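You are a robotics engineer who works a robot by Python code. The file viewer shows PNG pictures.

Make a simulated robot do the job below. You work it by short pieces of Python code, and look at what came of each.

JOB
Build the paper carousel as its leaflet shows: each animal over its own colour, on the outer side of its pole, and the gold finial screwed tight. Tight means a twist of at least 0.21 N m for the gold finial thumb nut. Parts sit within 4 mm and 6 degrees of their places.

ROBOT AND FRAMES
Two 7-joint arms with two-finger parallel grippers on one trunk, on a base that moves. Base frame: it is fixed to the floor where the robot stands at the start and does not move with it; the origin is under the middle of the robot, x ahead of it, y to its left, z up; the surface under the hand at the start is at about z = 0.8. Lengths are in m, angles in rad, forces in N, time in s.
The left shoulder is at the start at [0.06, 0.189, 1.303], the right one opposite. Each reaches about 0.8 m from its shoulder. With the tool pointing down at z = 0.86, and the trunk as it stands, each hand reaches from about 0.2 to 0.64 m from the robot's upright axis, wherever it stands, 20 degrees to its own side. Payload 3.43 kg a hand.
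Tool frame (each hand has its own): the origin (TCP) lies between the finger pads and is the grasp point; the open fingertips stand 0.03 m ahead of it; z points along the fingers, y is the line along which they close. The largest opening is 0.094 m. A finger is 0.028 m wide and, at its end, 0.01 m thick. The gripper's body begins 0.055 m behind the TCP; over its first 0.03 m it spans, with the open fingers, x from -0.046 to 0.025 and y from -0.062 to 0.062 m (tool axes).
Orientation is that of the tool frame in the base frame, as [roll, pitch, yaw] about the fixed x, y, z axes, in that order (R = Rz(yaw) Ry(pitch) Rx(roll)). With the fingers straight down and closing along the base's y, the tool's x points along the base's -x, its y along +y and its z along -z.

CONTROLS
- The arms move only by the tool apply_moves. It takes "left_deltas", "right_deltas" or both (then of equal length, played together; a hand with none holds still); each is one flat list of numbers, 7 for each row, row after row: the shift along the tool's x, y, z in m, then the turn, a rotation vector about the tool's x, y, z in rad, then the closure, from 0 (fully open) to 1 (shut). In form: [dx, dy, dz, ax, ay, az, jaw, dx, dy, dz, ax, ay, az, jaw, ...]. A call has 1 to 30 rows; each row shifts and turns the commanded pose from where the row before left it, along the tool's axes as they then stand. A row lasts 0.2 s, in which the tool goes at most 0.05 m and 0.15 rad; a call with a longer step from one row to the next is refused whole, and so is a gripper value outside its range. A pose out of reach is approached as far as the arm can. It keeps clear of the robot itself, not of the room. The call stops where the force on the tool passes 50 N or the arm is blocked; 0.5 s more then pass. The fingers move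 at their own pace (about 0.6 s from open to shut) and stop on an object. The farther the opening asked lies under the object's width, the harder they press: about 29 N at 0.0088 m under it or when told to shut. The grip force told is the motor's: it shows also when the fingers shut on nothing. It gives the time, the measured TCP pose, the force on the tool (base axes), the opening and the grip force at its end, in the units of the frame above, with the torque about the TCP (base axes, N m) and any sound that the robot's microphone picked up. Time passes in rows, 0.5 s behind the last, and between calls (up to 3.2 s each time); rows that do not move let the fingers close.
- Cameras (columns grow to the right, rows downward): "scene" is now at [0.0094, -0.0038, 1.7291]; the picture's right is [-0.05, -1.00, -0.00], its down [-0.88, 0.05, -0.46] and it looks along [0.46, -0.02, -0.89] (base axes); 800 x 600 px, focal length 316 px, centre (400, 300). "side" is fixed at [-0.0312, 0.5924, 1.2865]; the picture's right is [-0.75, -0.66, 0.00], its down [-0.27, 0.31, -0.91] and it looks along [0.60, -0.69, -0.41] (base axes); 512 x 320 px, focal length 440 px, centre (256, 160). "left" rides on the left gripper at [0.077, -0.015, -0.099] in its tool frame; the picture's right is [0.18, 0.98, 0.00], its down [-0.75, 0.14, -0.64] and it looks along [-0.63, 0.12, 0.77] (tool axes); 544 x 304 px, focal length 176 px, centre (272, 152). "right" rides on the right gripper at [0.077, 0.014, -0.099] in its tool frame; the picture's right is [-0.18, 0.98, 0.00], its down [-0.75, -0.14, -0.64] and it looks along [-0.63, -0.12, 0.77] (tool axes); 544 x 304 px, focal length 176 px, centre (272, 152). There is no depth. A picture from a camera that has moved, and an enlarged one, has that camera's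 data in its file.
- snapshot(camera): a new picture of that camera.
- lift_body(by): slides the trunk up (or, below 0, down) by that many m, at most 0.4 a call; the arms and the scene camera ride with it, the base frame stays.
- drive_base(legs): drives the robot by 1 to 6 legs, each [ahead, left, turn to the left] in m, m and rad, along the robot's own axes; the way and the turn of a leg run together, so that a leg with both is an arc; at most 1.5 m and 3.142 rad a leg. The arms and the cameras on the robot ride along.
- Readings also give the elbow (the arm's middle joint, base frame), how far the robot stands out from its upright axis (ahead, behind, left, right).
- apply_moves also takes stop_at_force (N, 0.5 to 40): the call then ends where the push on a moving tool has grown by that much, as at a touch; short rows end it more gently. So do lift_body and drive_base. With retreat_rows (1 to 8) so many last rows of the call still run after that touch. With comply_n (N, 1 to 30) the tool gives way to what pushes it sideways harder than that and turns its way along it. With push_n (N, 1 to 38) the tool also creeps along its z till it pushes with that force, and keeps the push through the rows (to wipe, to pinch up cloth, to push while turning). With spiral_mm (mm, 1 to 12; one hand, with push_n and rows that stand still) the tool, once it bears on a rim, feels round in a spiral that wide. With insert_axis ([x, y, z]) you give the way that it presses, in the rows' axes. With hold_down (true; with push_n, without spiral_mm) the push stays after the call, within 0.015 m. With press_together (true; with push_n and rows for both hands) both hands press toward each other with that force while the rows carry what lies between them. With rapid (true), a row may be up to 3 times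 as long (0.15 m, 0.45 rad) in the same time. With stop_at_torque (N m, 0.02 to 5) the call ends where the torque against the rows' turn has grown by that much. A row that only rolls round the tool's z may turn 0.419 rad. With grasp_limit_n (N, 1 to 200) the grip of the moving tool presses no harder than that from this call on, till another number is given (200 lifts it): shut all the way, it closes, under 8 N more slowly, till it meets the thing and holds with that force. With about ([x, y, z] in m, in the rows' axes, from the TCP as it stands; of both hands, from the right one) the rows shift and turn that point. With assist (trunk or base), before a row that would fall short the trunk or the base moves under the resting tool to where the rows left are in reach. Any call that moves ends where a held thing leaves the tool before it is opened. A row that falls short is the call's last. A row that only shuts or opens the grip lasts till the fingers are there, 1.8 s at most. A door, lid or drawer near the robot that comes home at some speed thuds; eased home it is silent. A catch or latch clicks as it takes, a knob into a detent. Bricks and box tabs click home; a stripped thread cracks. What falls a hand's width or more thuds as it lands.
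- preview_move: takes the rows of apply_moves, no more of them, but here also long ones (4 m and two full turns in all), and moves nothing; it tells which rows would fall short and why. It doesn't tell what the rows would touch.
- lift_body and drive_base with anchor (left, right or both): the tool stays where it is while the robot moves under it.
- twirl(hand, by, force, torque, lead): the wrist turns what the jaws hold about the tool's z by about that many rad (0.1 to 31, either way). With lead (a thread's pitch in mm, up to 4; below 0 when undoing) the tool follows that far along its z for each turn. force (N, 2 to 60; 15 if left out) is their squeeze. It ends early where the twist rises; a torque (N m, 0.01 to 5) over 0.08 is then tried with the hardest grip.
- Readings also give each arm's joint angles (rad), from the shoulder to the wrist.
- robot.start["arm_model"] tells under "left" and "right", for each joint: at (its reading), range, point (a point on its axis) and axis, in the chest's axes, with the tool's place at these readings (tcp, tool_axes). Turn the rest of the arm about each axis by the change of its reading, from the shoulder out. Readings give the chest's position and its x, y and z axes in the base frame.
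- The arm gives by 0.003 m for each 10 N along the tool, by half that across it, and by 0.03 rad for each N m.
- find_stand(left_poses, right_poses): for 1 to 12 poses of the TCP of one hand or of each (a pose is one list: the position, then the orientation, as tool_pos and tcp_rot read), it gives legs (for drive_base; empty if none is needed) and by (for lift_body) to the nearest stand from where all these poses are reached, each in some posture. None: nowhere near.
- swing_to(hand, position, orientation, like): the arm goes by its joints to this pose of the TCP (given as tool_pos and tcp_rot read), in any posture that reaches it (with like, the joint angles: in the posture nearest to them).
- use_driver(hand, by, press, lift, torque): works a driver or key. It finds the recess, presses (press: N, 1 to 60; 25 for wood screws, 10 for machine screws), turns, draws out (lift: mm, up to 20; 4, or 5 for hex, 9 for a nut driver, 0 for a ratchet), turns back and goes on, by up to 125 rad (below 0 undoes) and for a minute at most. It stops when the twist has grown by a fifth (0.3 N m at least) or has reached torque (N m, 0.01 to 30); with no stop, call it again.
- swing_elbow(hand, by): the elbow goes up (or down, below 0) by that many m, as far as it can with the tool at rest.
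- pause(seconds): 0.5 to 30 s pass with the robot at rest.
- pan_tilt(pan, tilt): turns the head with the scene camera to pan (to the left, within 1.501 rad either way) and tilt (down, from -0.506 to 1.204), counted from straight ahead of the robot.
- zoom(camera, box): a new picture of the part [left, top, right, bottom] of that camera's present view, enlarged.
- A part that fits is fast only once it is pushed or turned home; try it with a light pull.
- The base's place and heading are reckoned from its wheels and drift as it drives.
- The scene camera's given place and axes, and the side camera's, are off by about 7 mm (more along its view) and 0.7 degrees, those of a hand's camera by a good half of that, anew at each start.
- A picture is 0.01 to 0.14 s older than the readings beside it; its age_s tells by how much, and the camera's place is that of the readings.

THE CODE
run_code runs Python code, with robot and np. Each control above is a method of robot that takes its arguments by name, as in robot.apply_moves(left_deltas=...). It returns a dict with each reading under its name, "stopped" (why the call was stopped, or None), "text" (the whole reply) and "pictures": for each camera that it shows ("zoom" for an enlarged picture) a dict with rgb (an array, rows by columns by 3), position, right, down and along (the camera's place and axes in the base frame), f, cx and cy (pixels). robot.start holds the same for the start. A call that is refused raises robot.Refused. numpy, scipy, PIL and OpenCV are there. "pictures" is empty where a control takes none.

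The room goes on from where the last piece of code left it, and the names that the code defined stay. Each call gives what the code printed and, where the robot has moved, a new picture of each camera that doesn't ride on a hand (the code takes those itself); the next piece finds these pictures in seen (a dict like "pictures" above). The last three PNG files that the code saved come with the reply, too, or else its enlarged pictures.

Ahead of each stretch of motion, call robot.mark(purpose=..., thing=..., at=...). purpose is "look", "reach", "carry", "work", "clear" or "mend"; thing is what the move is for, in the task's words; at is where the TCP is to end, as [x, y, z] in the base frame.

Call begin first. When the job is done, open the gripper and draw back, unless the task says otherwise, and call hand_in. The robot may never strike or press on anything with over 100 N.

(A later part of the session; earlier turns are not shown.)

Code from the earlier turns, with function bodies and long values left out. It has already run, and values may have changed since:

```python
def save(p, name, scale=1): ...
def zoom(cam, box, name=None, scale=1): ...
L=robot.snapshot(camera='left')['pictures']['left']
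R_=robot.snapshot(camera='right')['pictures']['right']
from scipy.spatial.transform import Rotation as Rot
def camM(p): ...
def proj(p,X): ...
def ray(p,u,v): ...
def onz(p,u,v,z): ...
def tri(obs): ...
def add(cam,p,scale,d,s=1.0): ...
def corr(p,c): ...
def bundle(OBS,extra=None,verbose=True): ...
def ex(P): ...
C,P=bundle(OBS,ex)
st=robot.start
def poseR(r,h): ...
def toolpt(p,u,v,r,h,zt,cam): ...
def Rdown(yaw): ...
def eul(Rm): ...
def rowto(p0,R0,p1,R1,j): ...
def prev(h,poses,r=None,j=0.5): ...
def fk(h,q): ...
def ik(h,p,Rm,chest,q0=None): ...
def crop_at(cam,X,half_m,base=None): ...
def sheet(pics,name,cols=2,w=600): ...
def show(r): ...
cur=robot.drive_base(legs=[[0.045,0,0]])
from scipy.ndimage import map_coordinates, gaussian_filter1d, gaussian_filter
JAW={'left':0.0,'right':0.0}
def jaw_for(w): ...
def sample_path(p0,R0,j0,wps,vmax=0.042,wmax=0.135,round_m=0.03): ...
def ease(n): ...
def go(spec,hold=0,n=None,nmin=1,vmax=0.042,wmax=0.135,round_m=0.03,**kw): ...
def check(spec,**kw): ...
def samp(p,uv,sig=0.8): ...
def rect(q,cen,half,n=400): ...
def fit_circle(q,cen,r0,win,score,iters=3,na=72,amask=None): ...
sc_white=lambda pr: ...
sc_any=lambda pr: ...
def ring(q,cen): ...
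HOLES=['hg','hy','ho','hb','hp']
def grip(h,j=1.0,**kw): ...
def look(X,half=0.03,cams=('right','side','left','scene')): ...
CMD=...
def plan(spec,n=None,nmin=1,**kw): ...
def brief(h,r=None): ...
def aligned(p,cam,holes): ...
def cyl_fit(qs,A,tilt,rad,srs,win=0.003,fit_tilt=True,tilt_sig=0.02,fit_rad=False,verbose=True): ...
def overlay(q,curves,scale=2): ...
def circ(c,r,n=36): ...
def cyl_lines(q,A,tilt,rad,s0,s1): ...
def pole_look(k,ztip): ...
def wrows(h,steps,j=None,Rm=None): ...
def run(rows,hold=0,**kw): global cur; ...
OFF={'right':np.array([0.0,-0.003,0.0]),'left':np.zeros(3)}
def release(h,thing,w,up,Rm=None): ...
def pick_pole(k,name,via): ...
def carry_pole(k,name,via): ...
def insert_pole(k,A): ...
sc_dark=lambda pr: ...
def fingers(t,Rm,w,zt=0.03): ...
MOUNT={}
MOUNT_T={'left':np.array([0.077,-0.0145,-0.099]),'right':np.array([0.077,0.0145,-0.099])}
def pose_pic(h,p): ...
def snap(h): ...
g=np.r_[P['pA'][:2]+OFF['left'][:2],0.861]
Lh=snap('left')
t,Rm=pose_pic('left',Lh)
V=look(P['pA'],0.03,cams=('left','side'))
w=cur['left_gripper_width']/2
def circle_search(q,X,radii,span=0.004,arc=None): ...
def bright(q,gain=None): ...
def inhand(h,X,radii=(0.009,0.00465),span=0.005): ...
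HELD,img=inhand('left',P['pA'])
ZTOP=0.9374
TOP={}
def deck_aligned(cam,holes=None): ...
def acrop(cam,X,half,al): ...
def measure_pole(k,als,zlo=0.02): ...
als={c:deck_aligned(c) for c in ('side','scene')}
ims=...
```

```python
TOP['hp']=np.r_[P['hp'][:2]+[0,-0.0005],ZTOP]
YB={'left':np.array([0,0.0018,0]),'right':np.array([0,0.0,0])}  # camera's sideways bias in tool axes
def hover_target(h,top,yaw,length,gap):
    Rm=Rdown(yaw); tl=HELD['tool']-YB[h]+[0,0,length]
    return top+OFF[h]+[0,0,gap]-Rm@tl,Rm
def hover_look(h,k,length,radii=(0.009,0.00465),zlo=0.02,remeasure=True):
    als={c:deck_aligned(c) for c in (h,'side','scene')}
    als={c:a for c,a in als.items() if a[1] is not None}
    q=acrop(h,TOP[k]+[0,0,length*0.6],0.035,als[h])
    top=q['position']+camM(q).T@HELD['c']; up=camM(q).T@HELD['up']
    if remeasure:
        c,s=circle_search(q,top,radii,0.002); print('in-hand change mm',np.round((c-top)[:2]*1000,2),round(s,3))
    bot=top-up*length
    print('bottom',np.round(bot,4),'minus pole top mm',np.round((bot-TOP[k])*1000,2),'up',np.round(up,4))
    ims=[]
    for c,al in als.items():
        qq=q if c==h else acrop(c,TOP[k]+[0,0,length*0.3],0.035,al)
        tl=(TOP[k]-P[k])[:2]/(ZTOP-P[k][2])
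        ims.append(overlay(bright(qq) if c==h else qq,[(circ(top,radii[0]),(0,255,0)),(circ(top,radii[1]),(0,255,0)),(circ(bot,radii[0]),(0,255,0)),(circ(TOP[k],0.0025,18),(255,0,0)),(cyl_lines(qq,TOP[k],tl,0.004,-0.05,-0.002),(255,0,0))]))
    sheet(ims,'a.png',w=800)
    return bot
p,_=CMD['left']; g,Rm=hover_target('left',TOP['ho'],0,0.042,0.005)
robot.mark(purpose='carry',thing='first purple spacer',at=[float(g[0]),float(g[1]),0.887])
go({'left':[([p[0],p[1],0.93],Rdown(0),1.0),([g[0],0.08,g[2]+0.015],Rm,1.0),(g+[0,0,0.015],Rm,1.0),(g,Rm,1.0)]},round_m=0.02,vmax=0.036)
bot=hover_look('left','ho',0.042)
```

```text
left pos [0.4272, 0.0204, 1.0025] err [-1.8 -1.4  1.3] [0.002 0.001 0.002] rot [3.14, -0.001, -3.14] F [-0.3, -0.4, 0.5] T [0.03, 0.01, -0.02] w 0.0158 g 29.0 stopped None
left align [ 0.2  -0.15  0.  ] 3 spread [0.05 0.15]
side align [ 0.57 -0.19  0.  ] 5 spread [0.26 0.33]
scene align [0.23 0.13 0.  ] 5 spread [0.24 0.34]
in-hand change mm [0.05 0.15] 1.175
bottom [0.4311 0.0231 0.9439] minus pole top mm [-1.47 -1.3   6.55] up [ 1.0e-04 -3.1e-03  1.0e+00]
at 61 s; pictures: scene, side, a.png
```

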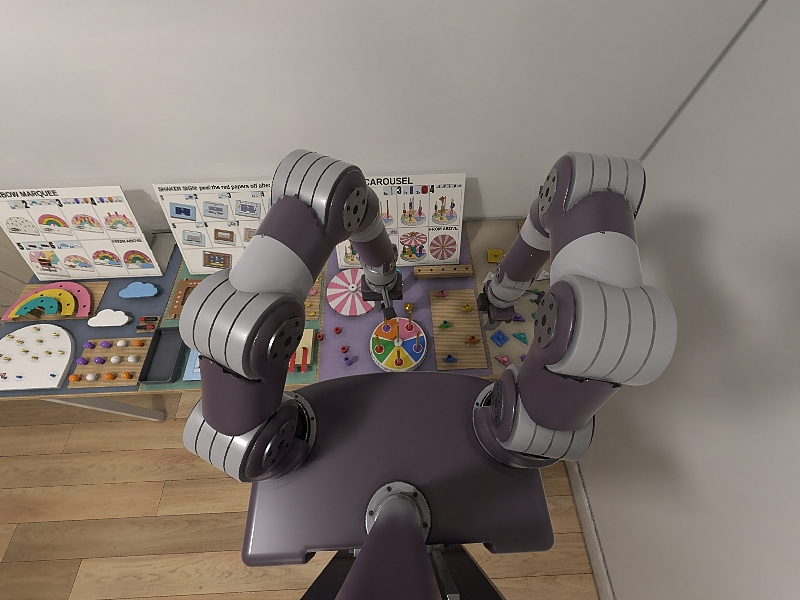

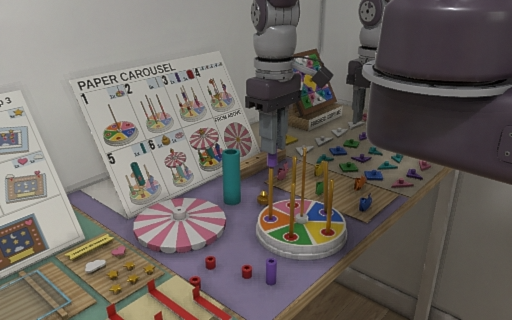

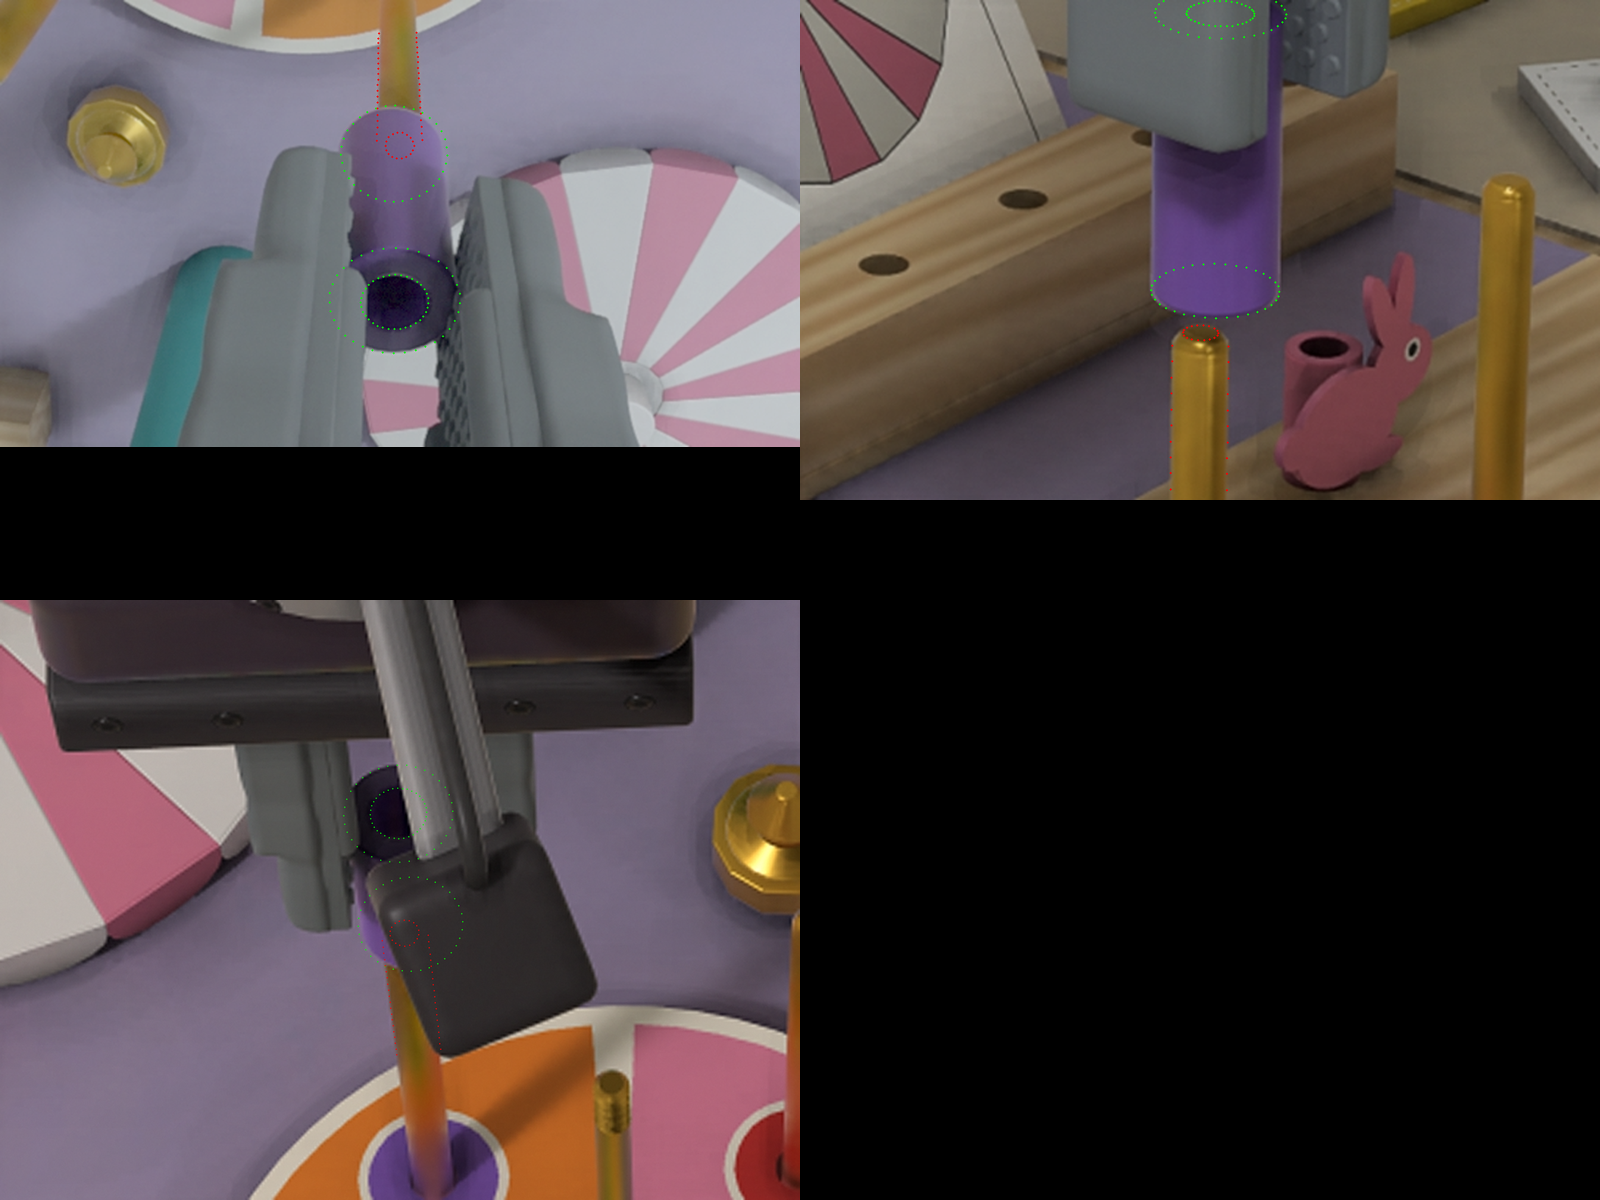

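```python
def thread(h,k,bot,zbot_end,force=4,extra=0.003):
    d=(TOP[k]-bot)[:2]; gap=bot[2]-TOP[k][2]
    steps=[[d[0]*0.8,d[1]*0.8,-gap*0.25],[d[0]*0.2,d[1]*0.2,-gap*0.35],[0,0,-gap*0.4-0.001],[0,0,-0.004],[0,0,-0.004]]
    rest=TOP[k][2]-0.009-zbot_end+extra; lat=(P[k]-TOP[k])[:2]
    n=int(np.ceil((rest-0.009)/0.012)); steps+=[[lat[0]/n,lat[1]/n,-(rest-0.009)/n]]*n+[[0,0,-0.003]]*3
    z0=pose_pic(h,snap(h))[0][2]
    run({h:wrows(h,steps)},stop_at_force=force); brief(h)
    zb=bot[2]-(z0-cur[h+'_tool_pos'][2]); print('part bottom now at',round(zb,4),'aim',zbot_end); return zb
zb=thread('left','ho',bot,0.8288)
V=look(P['ho']+[0,0,0.02],0.04,cams=('left','side')); sheet(list(V.values()),'a.png',w=800)
save(crop_at('side',P['ho']+[0,0,0.10],0.09),'b.png',2)
```

```text
left pos [0.4283, 0.0224, 0.8882] err [-2.  -0.7  0. ] [0.002 0.001 0.002] rot [3.14, -0.001, -3.14] F [0.4, 0.4, -0.2] T [0.01, 0.01, -0.02] w 0.0158 g 29.1 stopped stopped in row 16 (left hand): the force on the tool changed by as much as was asked; the commanded pose now lies on the row's line, as far along as the tool got
   + stopped in row 16 (left hand) : the force on the tool changed by as much as was asked; the commanded pose now lies on the row's line, as far along as the tool got
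part bottom now at 0.8294 aim 0.8288
at 67 s; pictures: scene, side, a.png, b.png
```

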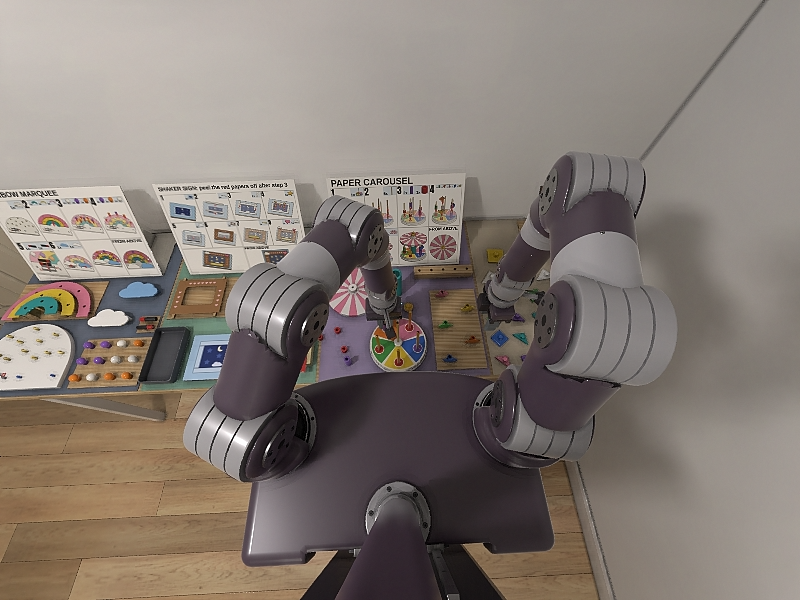

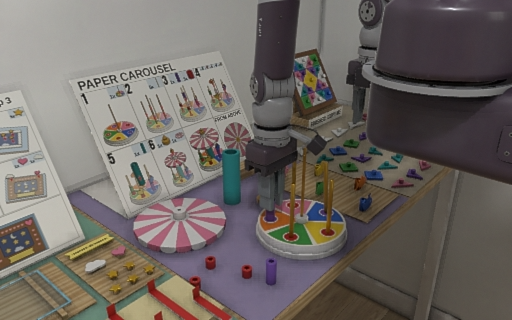

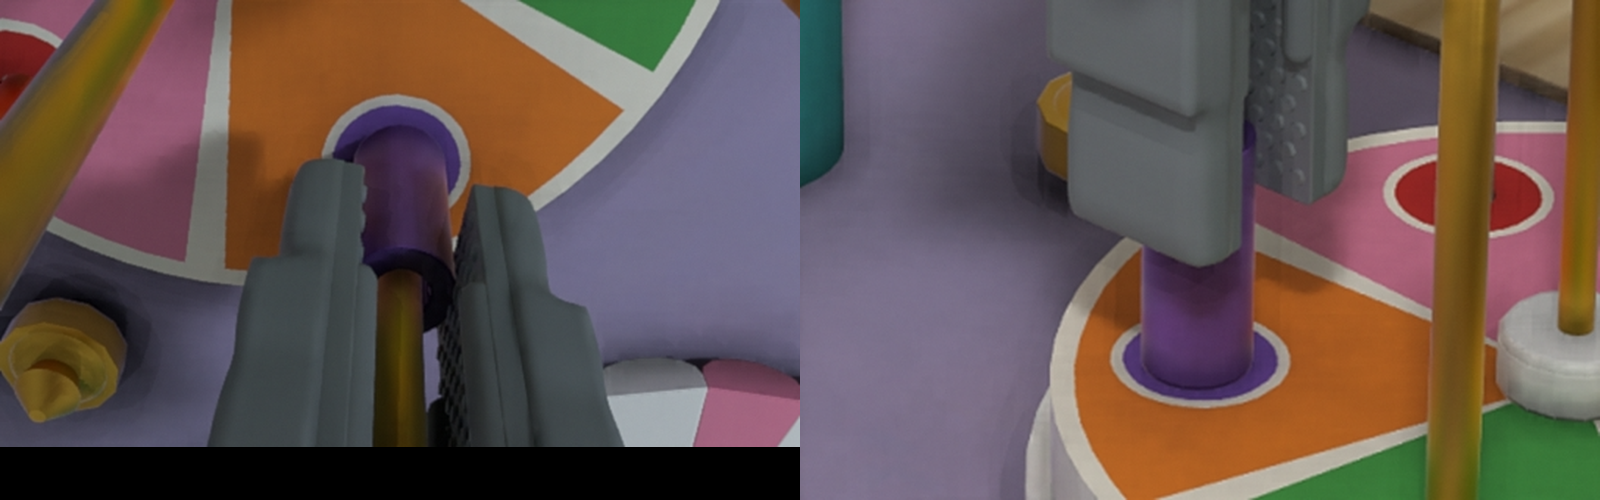

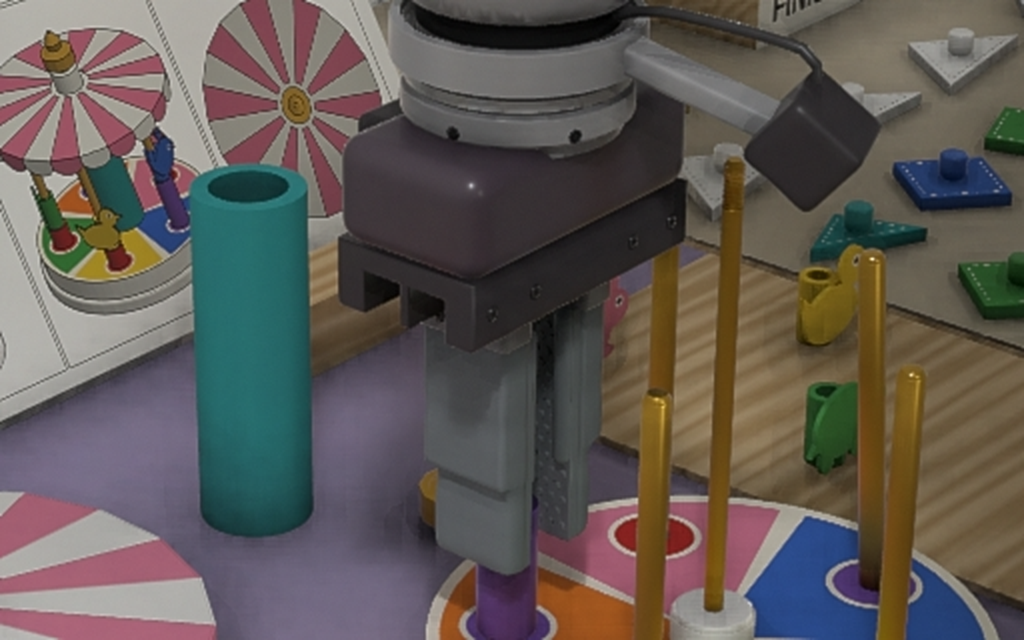

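```python
def reach_hover(h,k,name,via,yaw,zh,w,shift=(0,0),zg=None):
    g=np.r_[P[k][:2]+OFF[h][:2]+shift,zh]; j=jaw_for(w)
    robot.mark(purpose='reach',thing=name,at=[float(g[0]),float(g[1]),float(zg or zh)])
    wps=[(v[:3],Rdown(v[3]) if len(v)>3 else Rdown(yaw),j) for v in via]+[(g+[0,0,0.03],Rdown(yaw),j),(g,Rdown(yaw),j)]
    go({h:wps},round_m=0.025,vmax=0.038)
def spot(h,k,radii=(0.009,0.00465),name='a.png',shift=(0,0,0)):
    p=crop_at(h,P[k],0.03); q=corr(p,C[h]); c,s=circle_search(q,P[k]+[0,-0.001,0],radii,0.005)
    t,Rm=pose_pic(h,p); e=c-Rm@YB[h]+shift-t
    print('seen',np.round(c,4),round(s,2),'tcp',np.round(t,4),'to go mm',np.round(e[:2]*1000,1))
    sheet([overlay(q,[(circ(c,r),(0,255,0)) for r in radii])],name,cols=1,w=800)
    return e[:2],t
def descend(h,e,t,zg,close=True,n=3):
    p,Rm=CMD[h]; tgt=p+np.r_[e,zg-t[2]]
    mid=p+np.r_[e,(zg-t[2])*0.35]
    rows=plan({h:[(mid,Rm,JAW[h]),(tgt,Rm,JAW[h])]},n=n,round_m=0.005)[h]
    if close: rows=rows+[[0]*6+[JAW[h]],[0]*6+[1.0]]
    run({h:rows}); brief(h)
release('left','first purple spacer',0.034,[0,0,0.098])
reach_hover('left','pB','second purple spacer',[[0.41,0.07,0.995],[0.345,0.135,0.98]],0,0.892,0.044,zg=0.861)
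e,t=spot('left','pB')
```

```text
left pos [0.4281, 0.0221, 0.9865] err [-2.2 -1.   0.3] [ 0.002 -0.001  0.002] rot [3.14, 0.001, -3.14] F [0.6, -0.4, -0.7] T [0.02, 0.01, 0.0] w 0.0339 g 0.1 stopped None
left pos [0.3327, 0.1363, 0.8915] err [-2.  -1.7 -0.5] [ 0.002 -0.001  0.002] rot [3.14, 0.001, -3.14] F [-0.3, 0.0, -0.1] T [0.03, 0.0, -0.01] w 0.0441 g 0.1 stopped None
seen [0.3345 0.1392 0.8442] 1.27 tcp [0.3337 0.1357 0.89  ] to go mm [0.8 1.6]
at 71 s; pictures: scene, side, a.png
```

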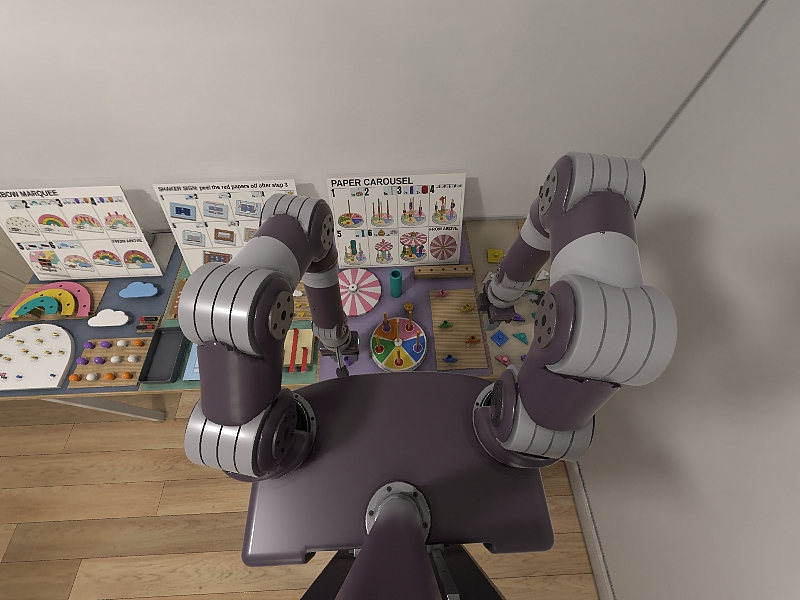

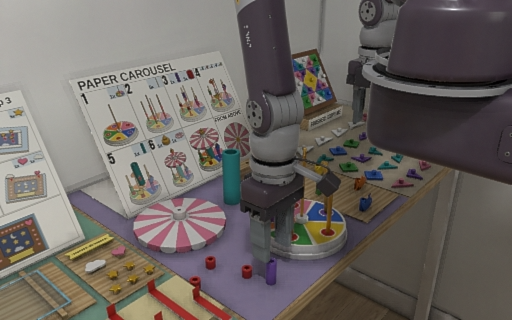

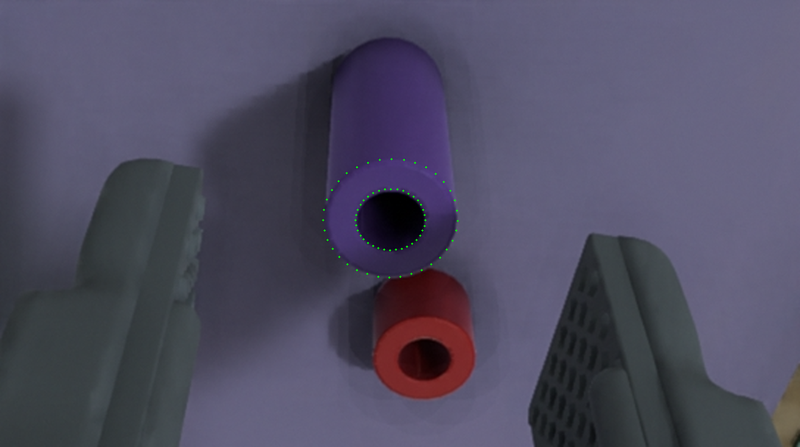

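```python
descend('left',e,t,0.861)
assert 0.013<cur['left_gripper_width']<0.019
HELD,img=inhand('left',P['pB']); sheet([img],'b.png',cols=1,w=600)
p,_=CMD['left']; g,Rm=hover_target('left',TOP['hb'],np.radians(-19),0.042,0.005); g=g+[0.001,0.001,0]
spec={'left':[([p[0],p[1],0.95],Rdown(0),1.0),([0.33,0.10,1.022],Rdown(-0.05),1.0),([0.33,-0.045,1.022],Rm,1.0),(g+[0,0,0.015],Rm,1.0),(g,Rm,1.0)]}
check(spec,round_m=0.02,vmax=0.036)
robot.mark(purpose='carry',thing='second purple spacer',at=[0.363,-0.069,0.887])
go(spec,round_m=0.02,vmax=0.036)
bot=hover_look('left','hb',0.042)
```

```text
left pos [0.3331, 0.136, 0.8633] err [-2.4 -3.7  0.3] [0.002 0.003 0.001] rot [3.14, -0.003, -3.141] F [-0.04, -0.03, -0.21] T [0.01, -0.03, 0.01] w 0.016 g 29.0 stopped None
top centre [0.3354 0.1387 0.8442] score 1.229 in tool [-2.4  1.9 19.9]
12 rows: every row is in reach
left pos [0.3674, -0.0657, 1.0031] err [-2.7 -0.5 -1.2] [ 0.002 -0.001 -0.003] rot [3.139, 0.0, 2.807] F [0.7, 0.3, 0.8] T [0.0, 0.01, 0.03] w 0.0159 g 28.9 stopped None
left align [-0.32  2.19  0.  ] 4 spread [0.27 0.25]
side align [ 0.57 -0.19  0.  ] 5 spread [0.26 0.33]
scene align [0.34 0.17 0.  ] 5 spread [0.24 0.37]
in-hand change mm [-0.05  0.  ] 1.183
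bottom [ 0.3703 -0.0642  0.9416] minus pole top mm [-1.18  0.27  4.18] up [-0.0032  0.0025  1.    ]
at 76 s; pictures: scene, side, b.png, a.png
```

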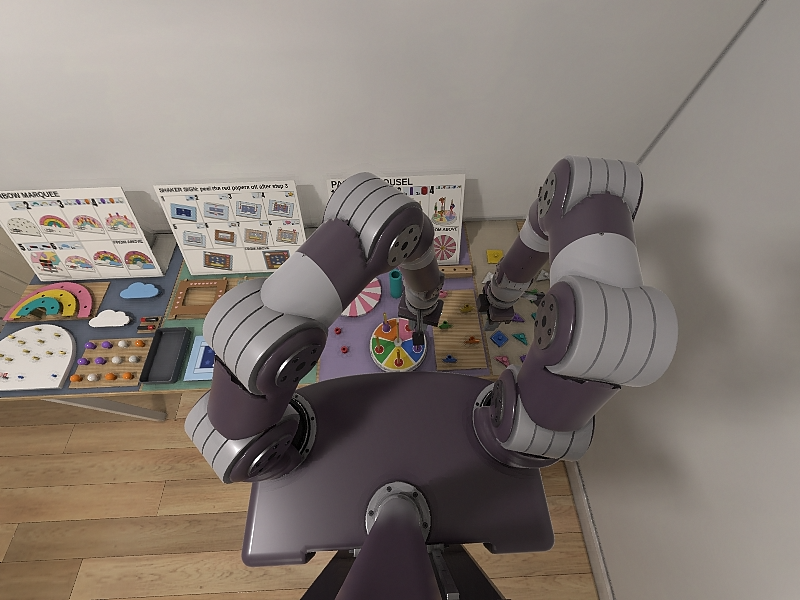

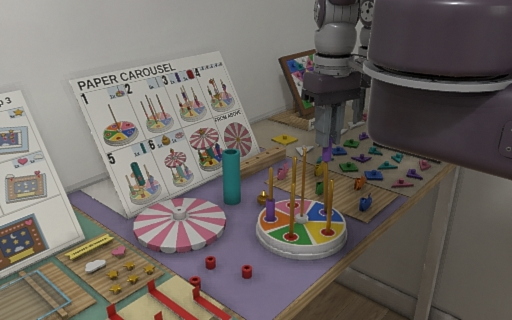

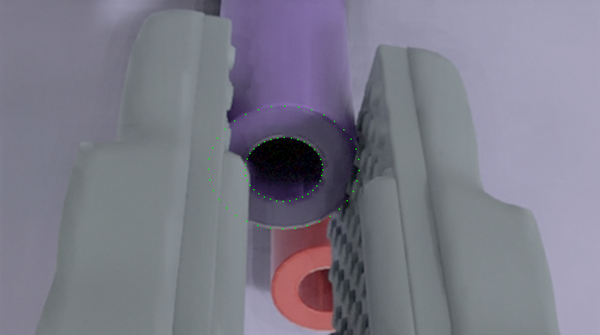

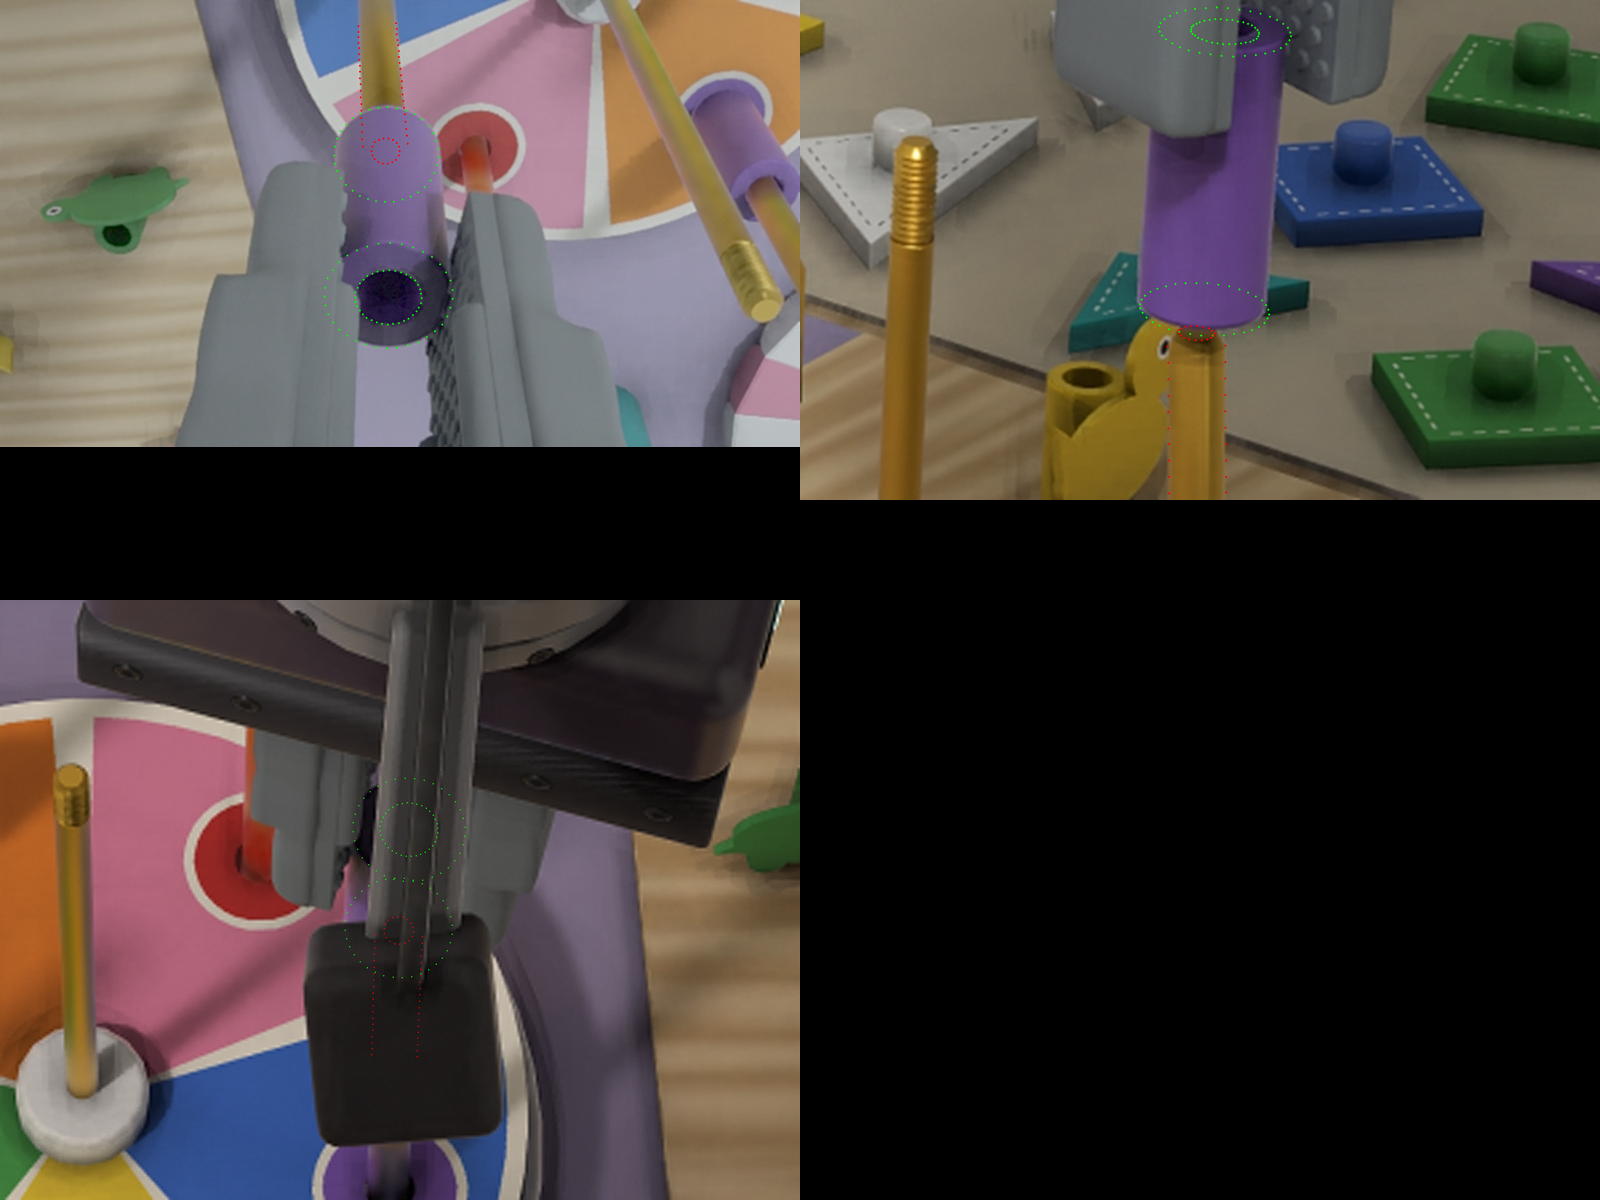

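```python
def thread(h,k,bot,zbot_end,force=4,extra=0.003):
    d=(TOP[k]-bot)[:2]; gap=bot[2]-TOP[k][2]
    steps=[[d[0]*0.8,d[1]*0.8,-gap*0.25],[d[0]*0.2,d[1]*0.2,-gap*0.35],[0,0,-gap*0.4-0.001],[0,0,-0.004],[0,0,-0.004]]
    rest=TOP[k][2]-0.009-zbot_end+extra; lat=(P[k]-TOP[k])[:2]
    n=int(np.ceil((rest-0.009)/0.012)); wts=np.zeros(n); wts[:3]=np.array([0.35,0.35,0.3])[:n]
    steps+=[[lat[0]*w,lat[1]*w,-(rest-0.009)/n] for w in wts]+[[0,0,-0.003]]*3
    z0=pose_pic(h,snap(h))[0][2]
    run({h:wrows(h,steps)},stop_at_force=force); brief(h)
    zb=bot[2]-(z0-cur[h+'_tool_pos'][2]); print('part bottom now at',round(zb,4),'aim',zbot_end); return zb
zb=thread('left','hb',bot,0.8288,extra=0.004)
V=look(P['hb']+[0,0,0.02],0.04,cams=('left','side')); sheet(list(V.values()),'a.png',w=800)
```

```text
left pos [0.3629, -0.0699, 0.8905] err [-0.6 -2.1  0. ] [ 0.003  0.    -0.003] rot [3.139, -0.001, 2.807] F [-0.3, -0.4, -0.4] T [0.01, -0.01, 0.01] w 0.0159 g 28.7 stopped stopped in row 16 (left hand): the force on the tool changed by as much as was asked; the commanded pose now lies on the row's line, as far along as the tool got
   + stopped in row 16 (left hand) : the force on the tool changed by as much as was asked; the commanded pose now lies on the row's line, as far along as the tool got
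part bottom now at 0.8286 aim 0.8288
at 82 s; pictures: scene, side, a.png
```

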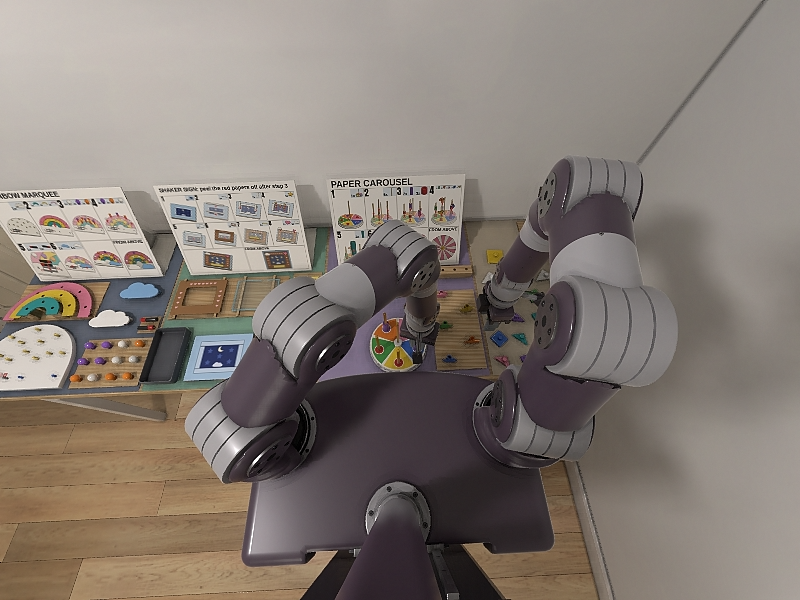

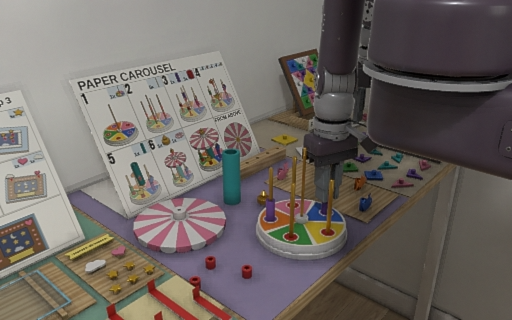

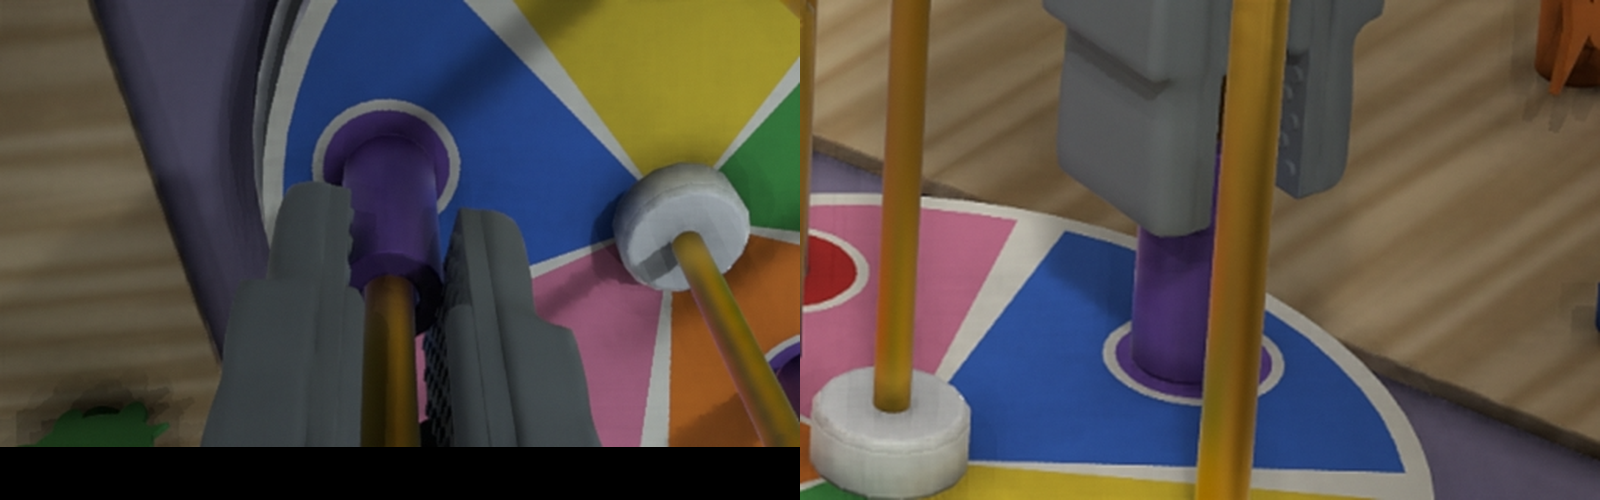

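```python
OFF['left']=np.array([0.001,-0.001,0.0])
release('left','second purple spacer',0.034,[0,0,0.096])
reach_hover('left','r1','first red spacer',[[0.33,-0.04,1.0,-0.2],[0.335,0.10,0.995,0]],0,0.868,0.044,zg=0.8375)
e,t=spot('left','r1')
```

```text
left pos [0.3627, -0.0676, 0.9861] err [-0.8  0.2 -0.4] [ 0.002 -0.001 -0.003] rot [3.139, 0.0, 2.807] F [0.0, -0.1, 0.0] T [0.0, 0.0, -0.01] w 0.034 g 0.1 stopped None
left pos [0.3731, 0.1527, 0.8677] err [-3.  -1.2 -0.3] [-0.003  0.003  0.002] rot [-3.139, -0.003, -3.14] F [0.0, 0.3, -1.2] T [-0.01, 0.0, -0.02] w 0.0439 g 0.0 stopped None
seen [0.3746 0.1531 0.8184] 1.37 tcp [0.3738 0.1527 0.8673] to go mm [ 0.8 -1.5]
at 86 s; pictures: scene, side, a.png
```

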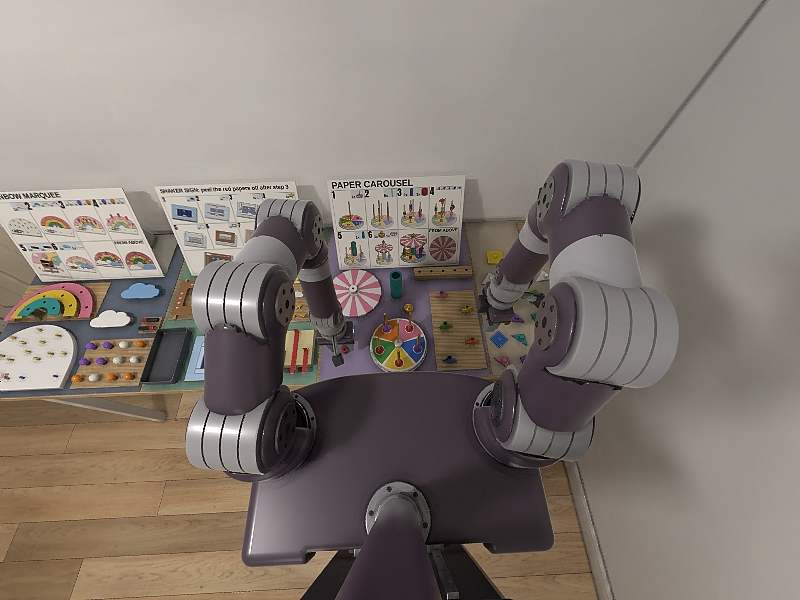

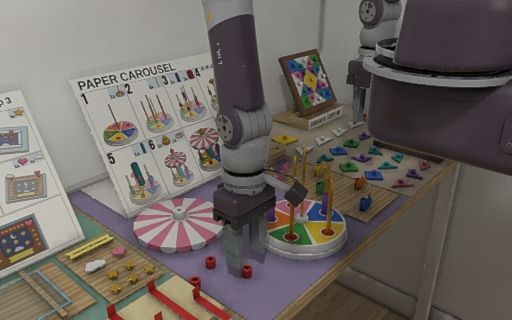

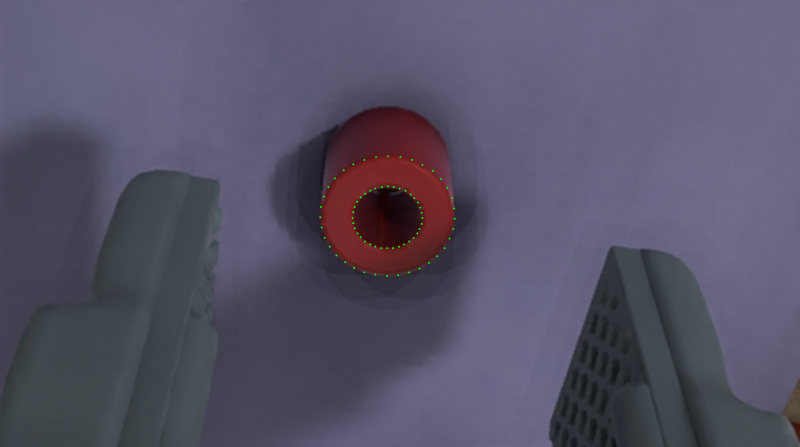

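```python
descend('left',e,t,0.8372)
assert 0.013<cur['left_gripper_width']<0.019
HELD,img=inhand('left',P['r1']); sheet([img],'b.png',cols=1,w=600)
p,_=CMD['left']; g,Rm=hover_target('left',TOP['hy'],0,0.016,0.005); g=g+[0.001,0,0]
spec={'left':[([p[0],p[1],0.89],Rdown(0),1.0),([0.328,0.08,0.996],Rm,1.0),(g+[0,0,0.016],Rm,1.0),(g,Rm,1.0)]}
check(spec,round_m=0.02,vmax=0.036)
robot.mark(purpose='carry',thing='first red spacer',at=[float(g[0]),float(g[1]),0.887])
go(spec,round_m=0.02,vmax=0.036)
bot=hover_look('left','hy',0.016)
```

```text
left pos [0.3748, 0.1513, 0.8375] err [-2.  -1.1 -0.4] [-0.001  0.003 -0.   ] rot [-3.141, -0.003, -3.142] F [0.0, -0.01, -0.15] T [0.0, 0.02, 0.0] w 0.016 g 29.5 stopped None
top centre [0.3743 0.1533 0.8184] score 1.149 in tool [ 0.1  1.5 18.8]
10 rows: every row is in reach
left pos [0.3235, -0.0153, 0.9775] err [-1.7 -5.5  0.3] [-0.001  0.005 -0.   ] rot [-3.141, -0.005, -3.142] F [0.4, -0.7, -0.5] T [-0.02, -0.01, 0.0] w 0.016 g 28.5 stopped None
left align [1.49 0.32 0.  ] 3 spread [0.24 0.48]
side align [ 0.57 -0.2   0.  ] 5 spread [0.25 0.32]
scene align [0.17 0.17 0.  ] 3 spread [0.14 0.25]
in-hand change mm [-0.05 -0.05] 1.106
bottom [ 0.3245 -0.0113  0.9417] minus pole top mm [ 1.44 -2.25  4.33] up [ 2.1000e-03 -1.0000e-04  1.0001e+00]
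at 90 s; pictures: scene, side, b.png, a.png
```

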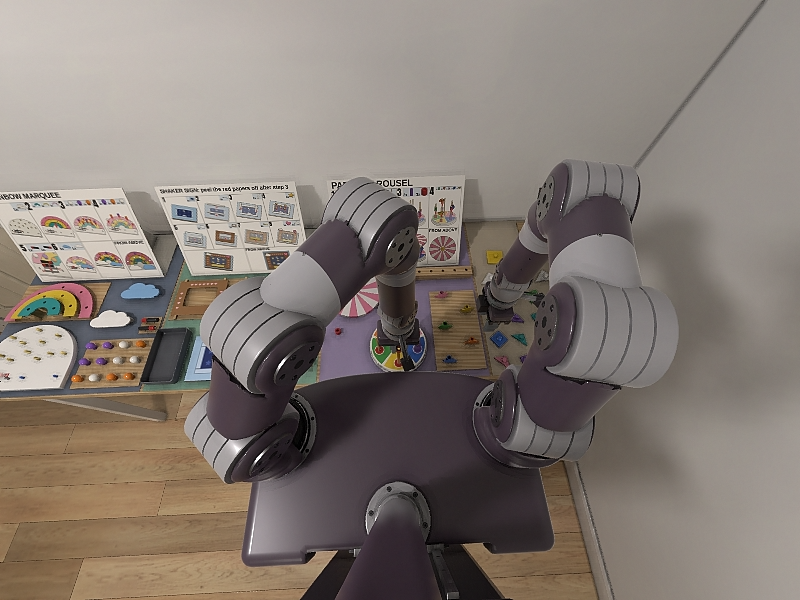

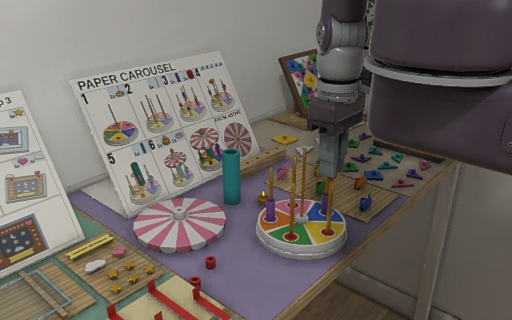

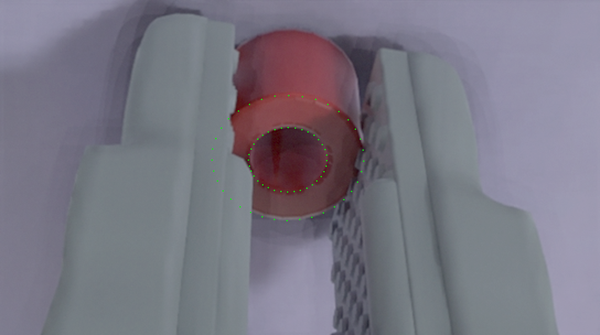

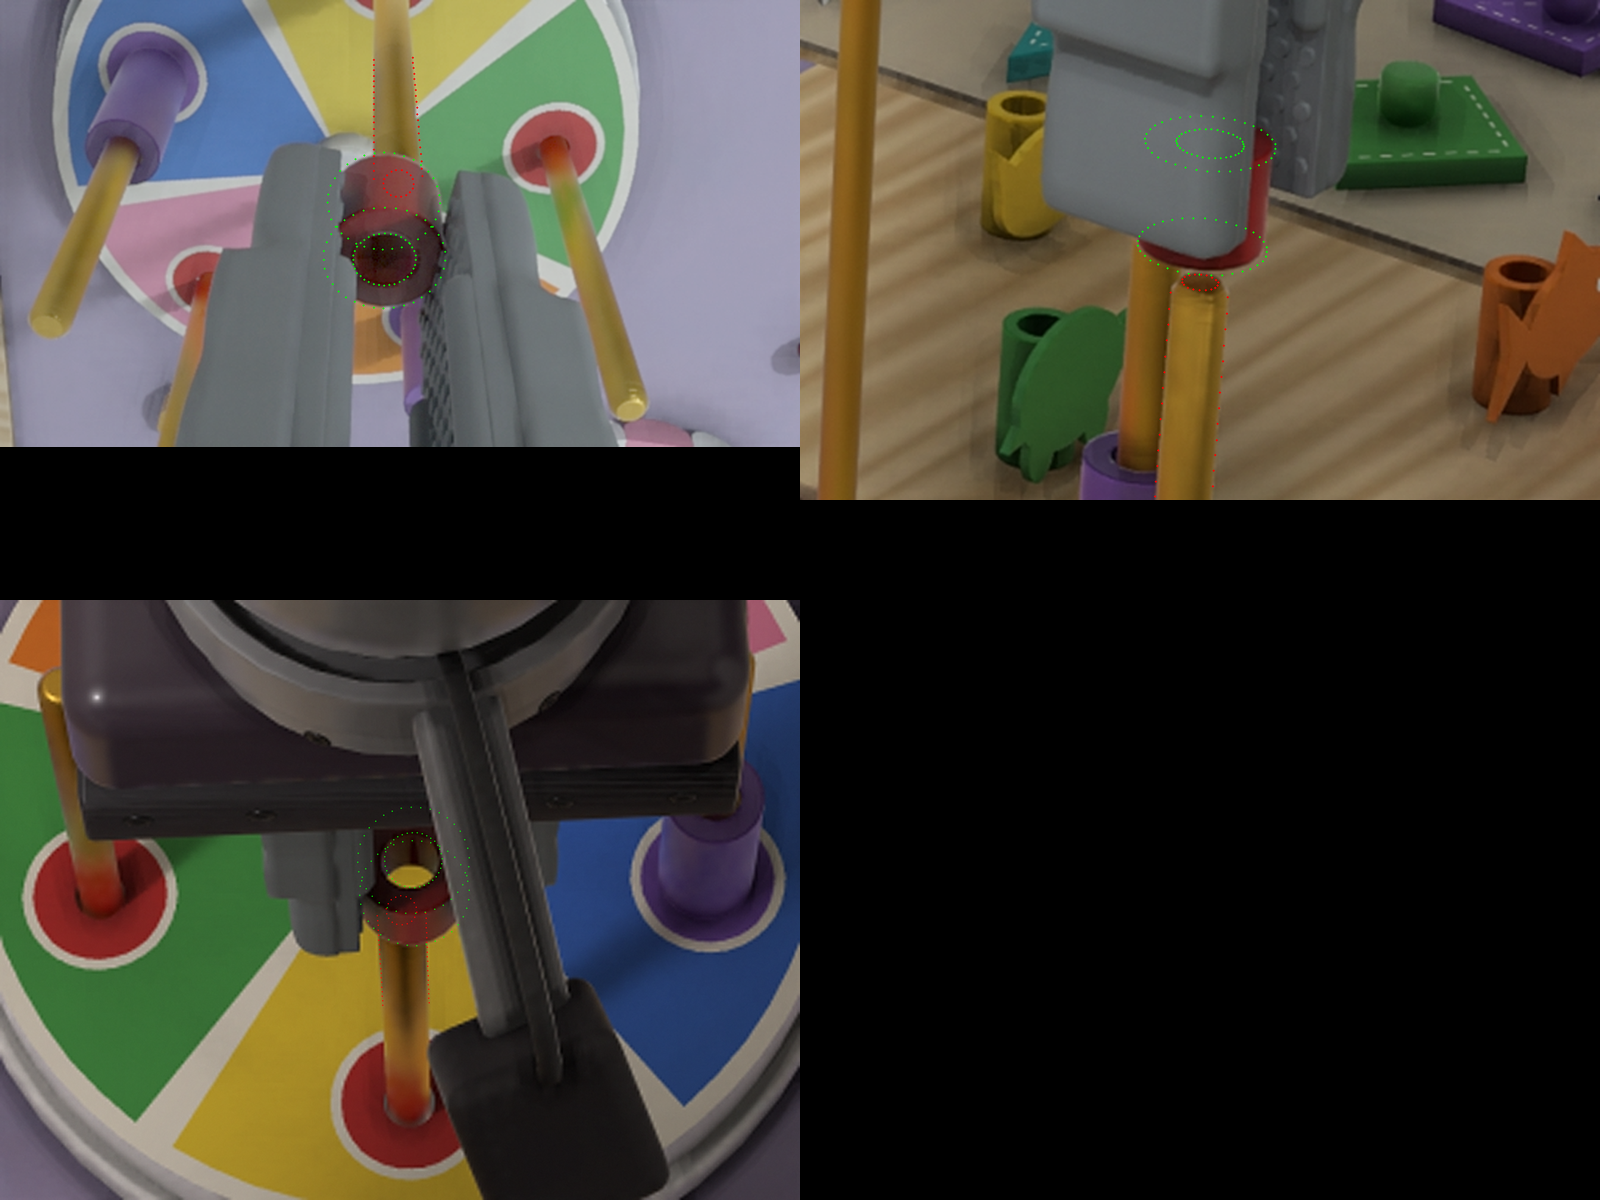

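```python
def thread_to(h,k,bot,ztcp,force=4):
    d=(TOP[k]-bot)[:2]; gap=bot[2]-TOP[k][2]; z0=pose_pic(h,snap(h))[0][2]
    steps=[[d[0]*0.8,d[1]*0.8,-gap*0.2],[d[0]*0.2,d[1]*0.2,-gap*0.3],[0,0,-gap*0.5-0.001],[0,0,-0.004],[0,0,-0.004]]
    rest=z0-gap-0.009-ztcp; lat=(P[k]-TOP[k])[:2]
    n=int(np.ceil(rest/0.012)); wts=np.zeros(n); wts[:3]=[0.35,0.35,0.3]
    steps+=[[lat[0]*w,lat[1]*w,-rest/n] for w in wts]
    run({h:wrows(h,steps)},stop_at_force=force); brief(h)
    zb=bot[2]-(z0-cur[h+'_tool_pos'][2]); print('part bottom now at',round(zb,4)); return zb
zb=thread_to('left','hy',bot+[-0.0005,0.0003,0.001],0.8865)
V=look(P['hy']+[0,0,0.025],0.04,cams=('left','side')); sheet(list(V.values()),'a.png',w=800)
```

```text
left pos [0.3234, -0.0113, 0.8868] err [-0.9 -3.2 -0.4] [0.002 0.003 0.001] rot [3.14, -0.003, -3.141] F [0.2, 0.4, -0.1] T [-0.03, -0.02, -0.02] w 0.016 g 28.7 stopped None
part bottom now at 0.853
at 94 s; pictures: scene, side, a.png
```

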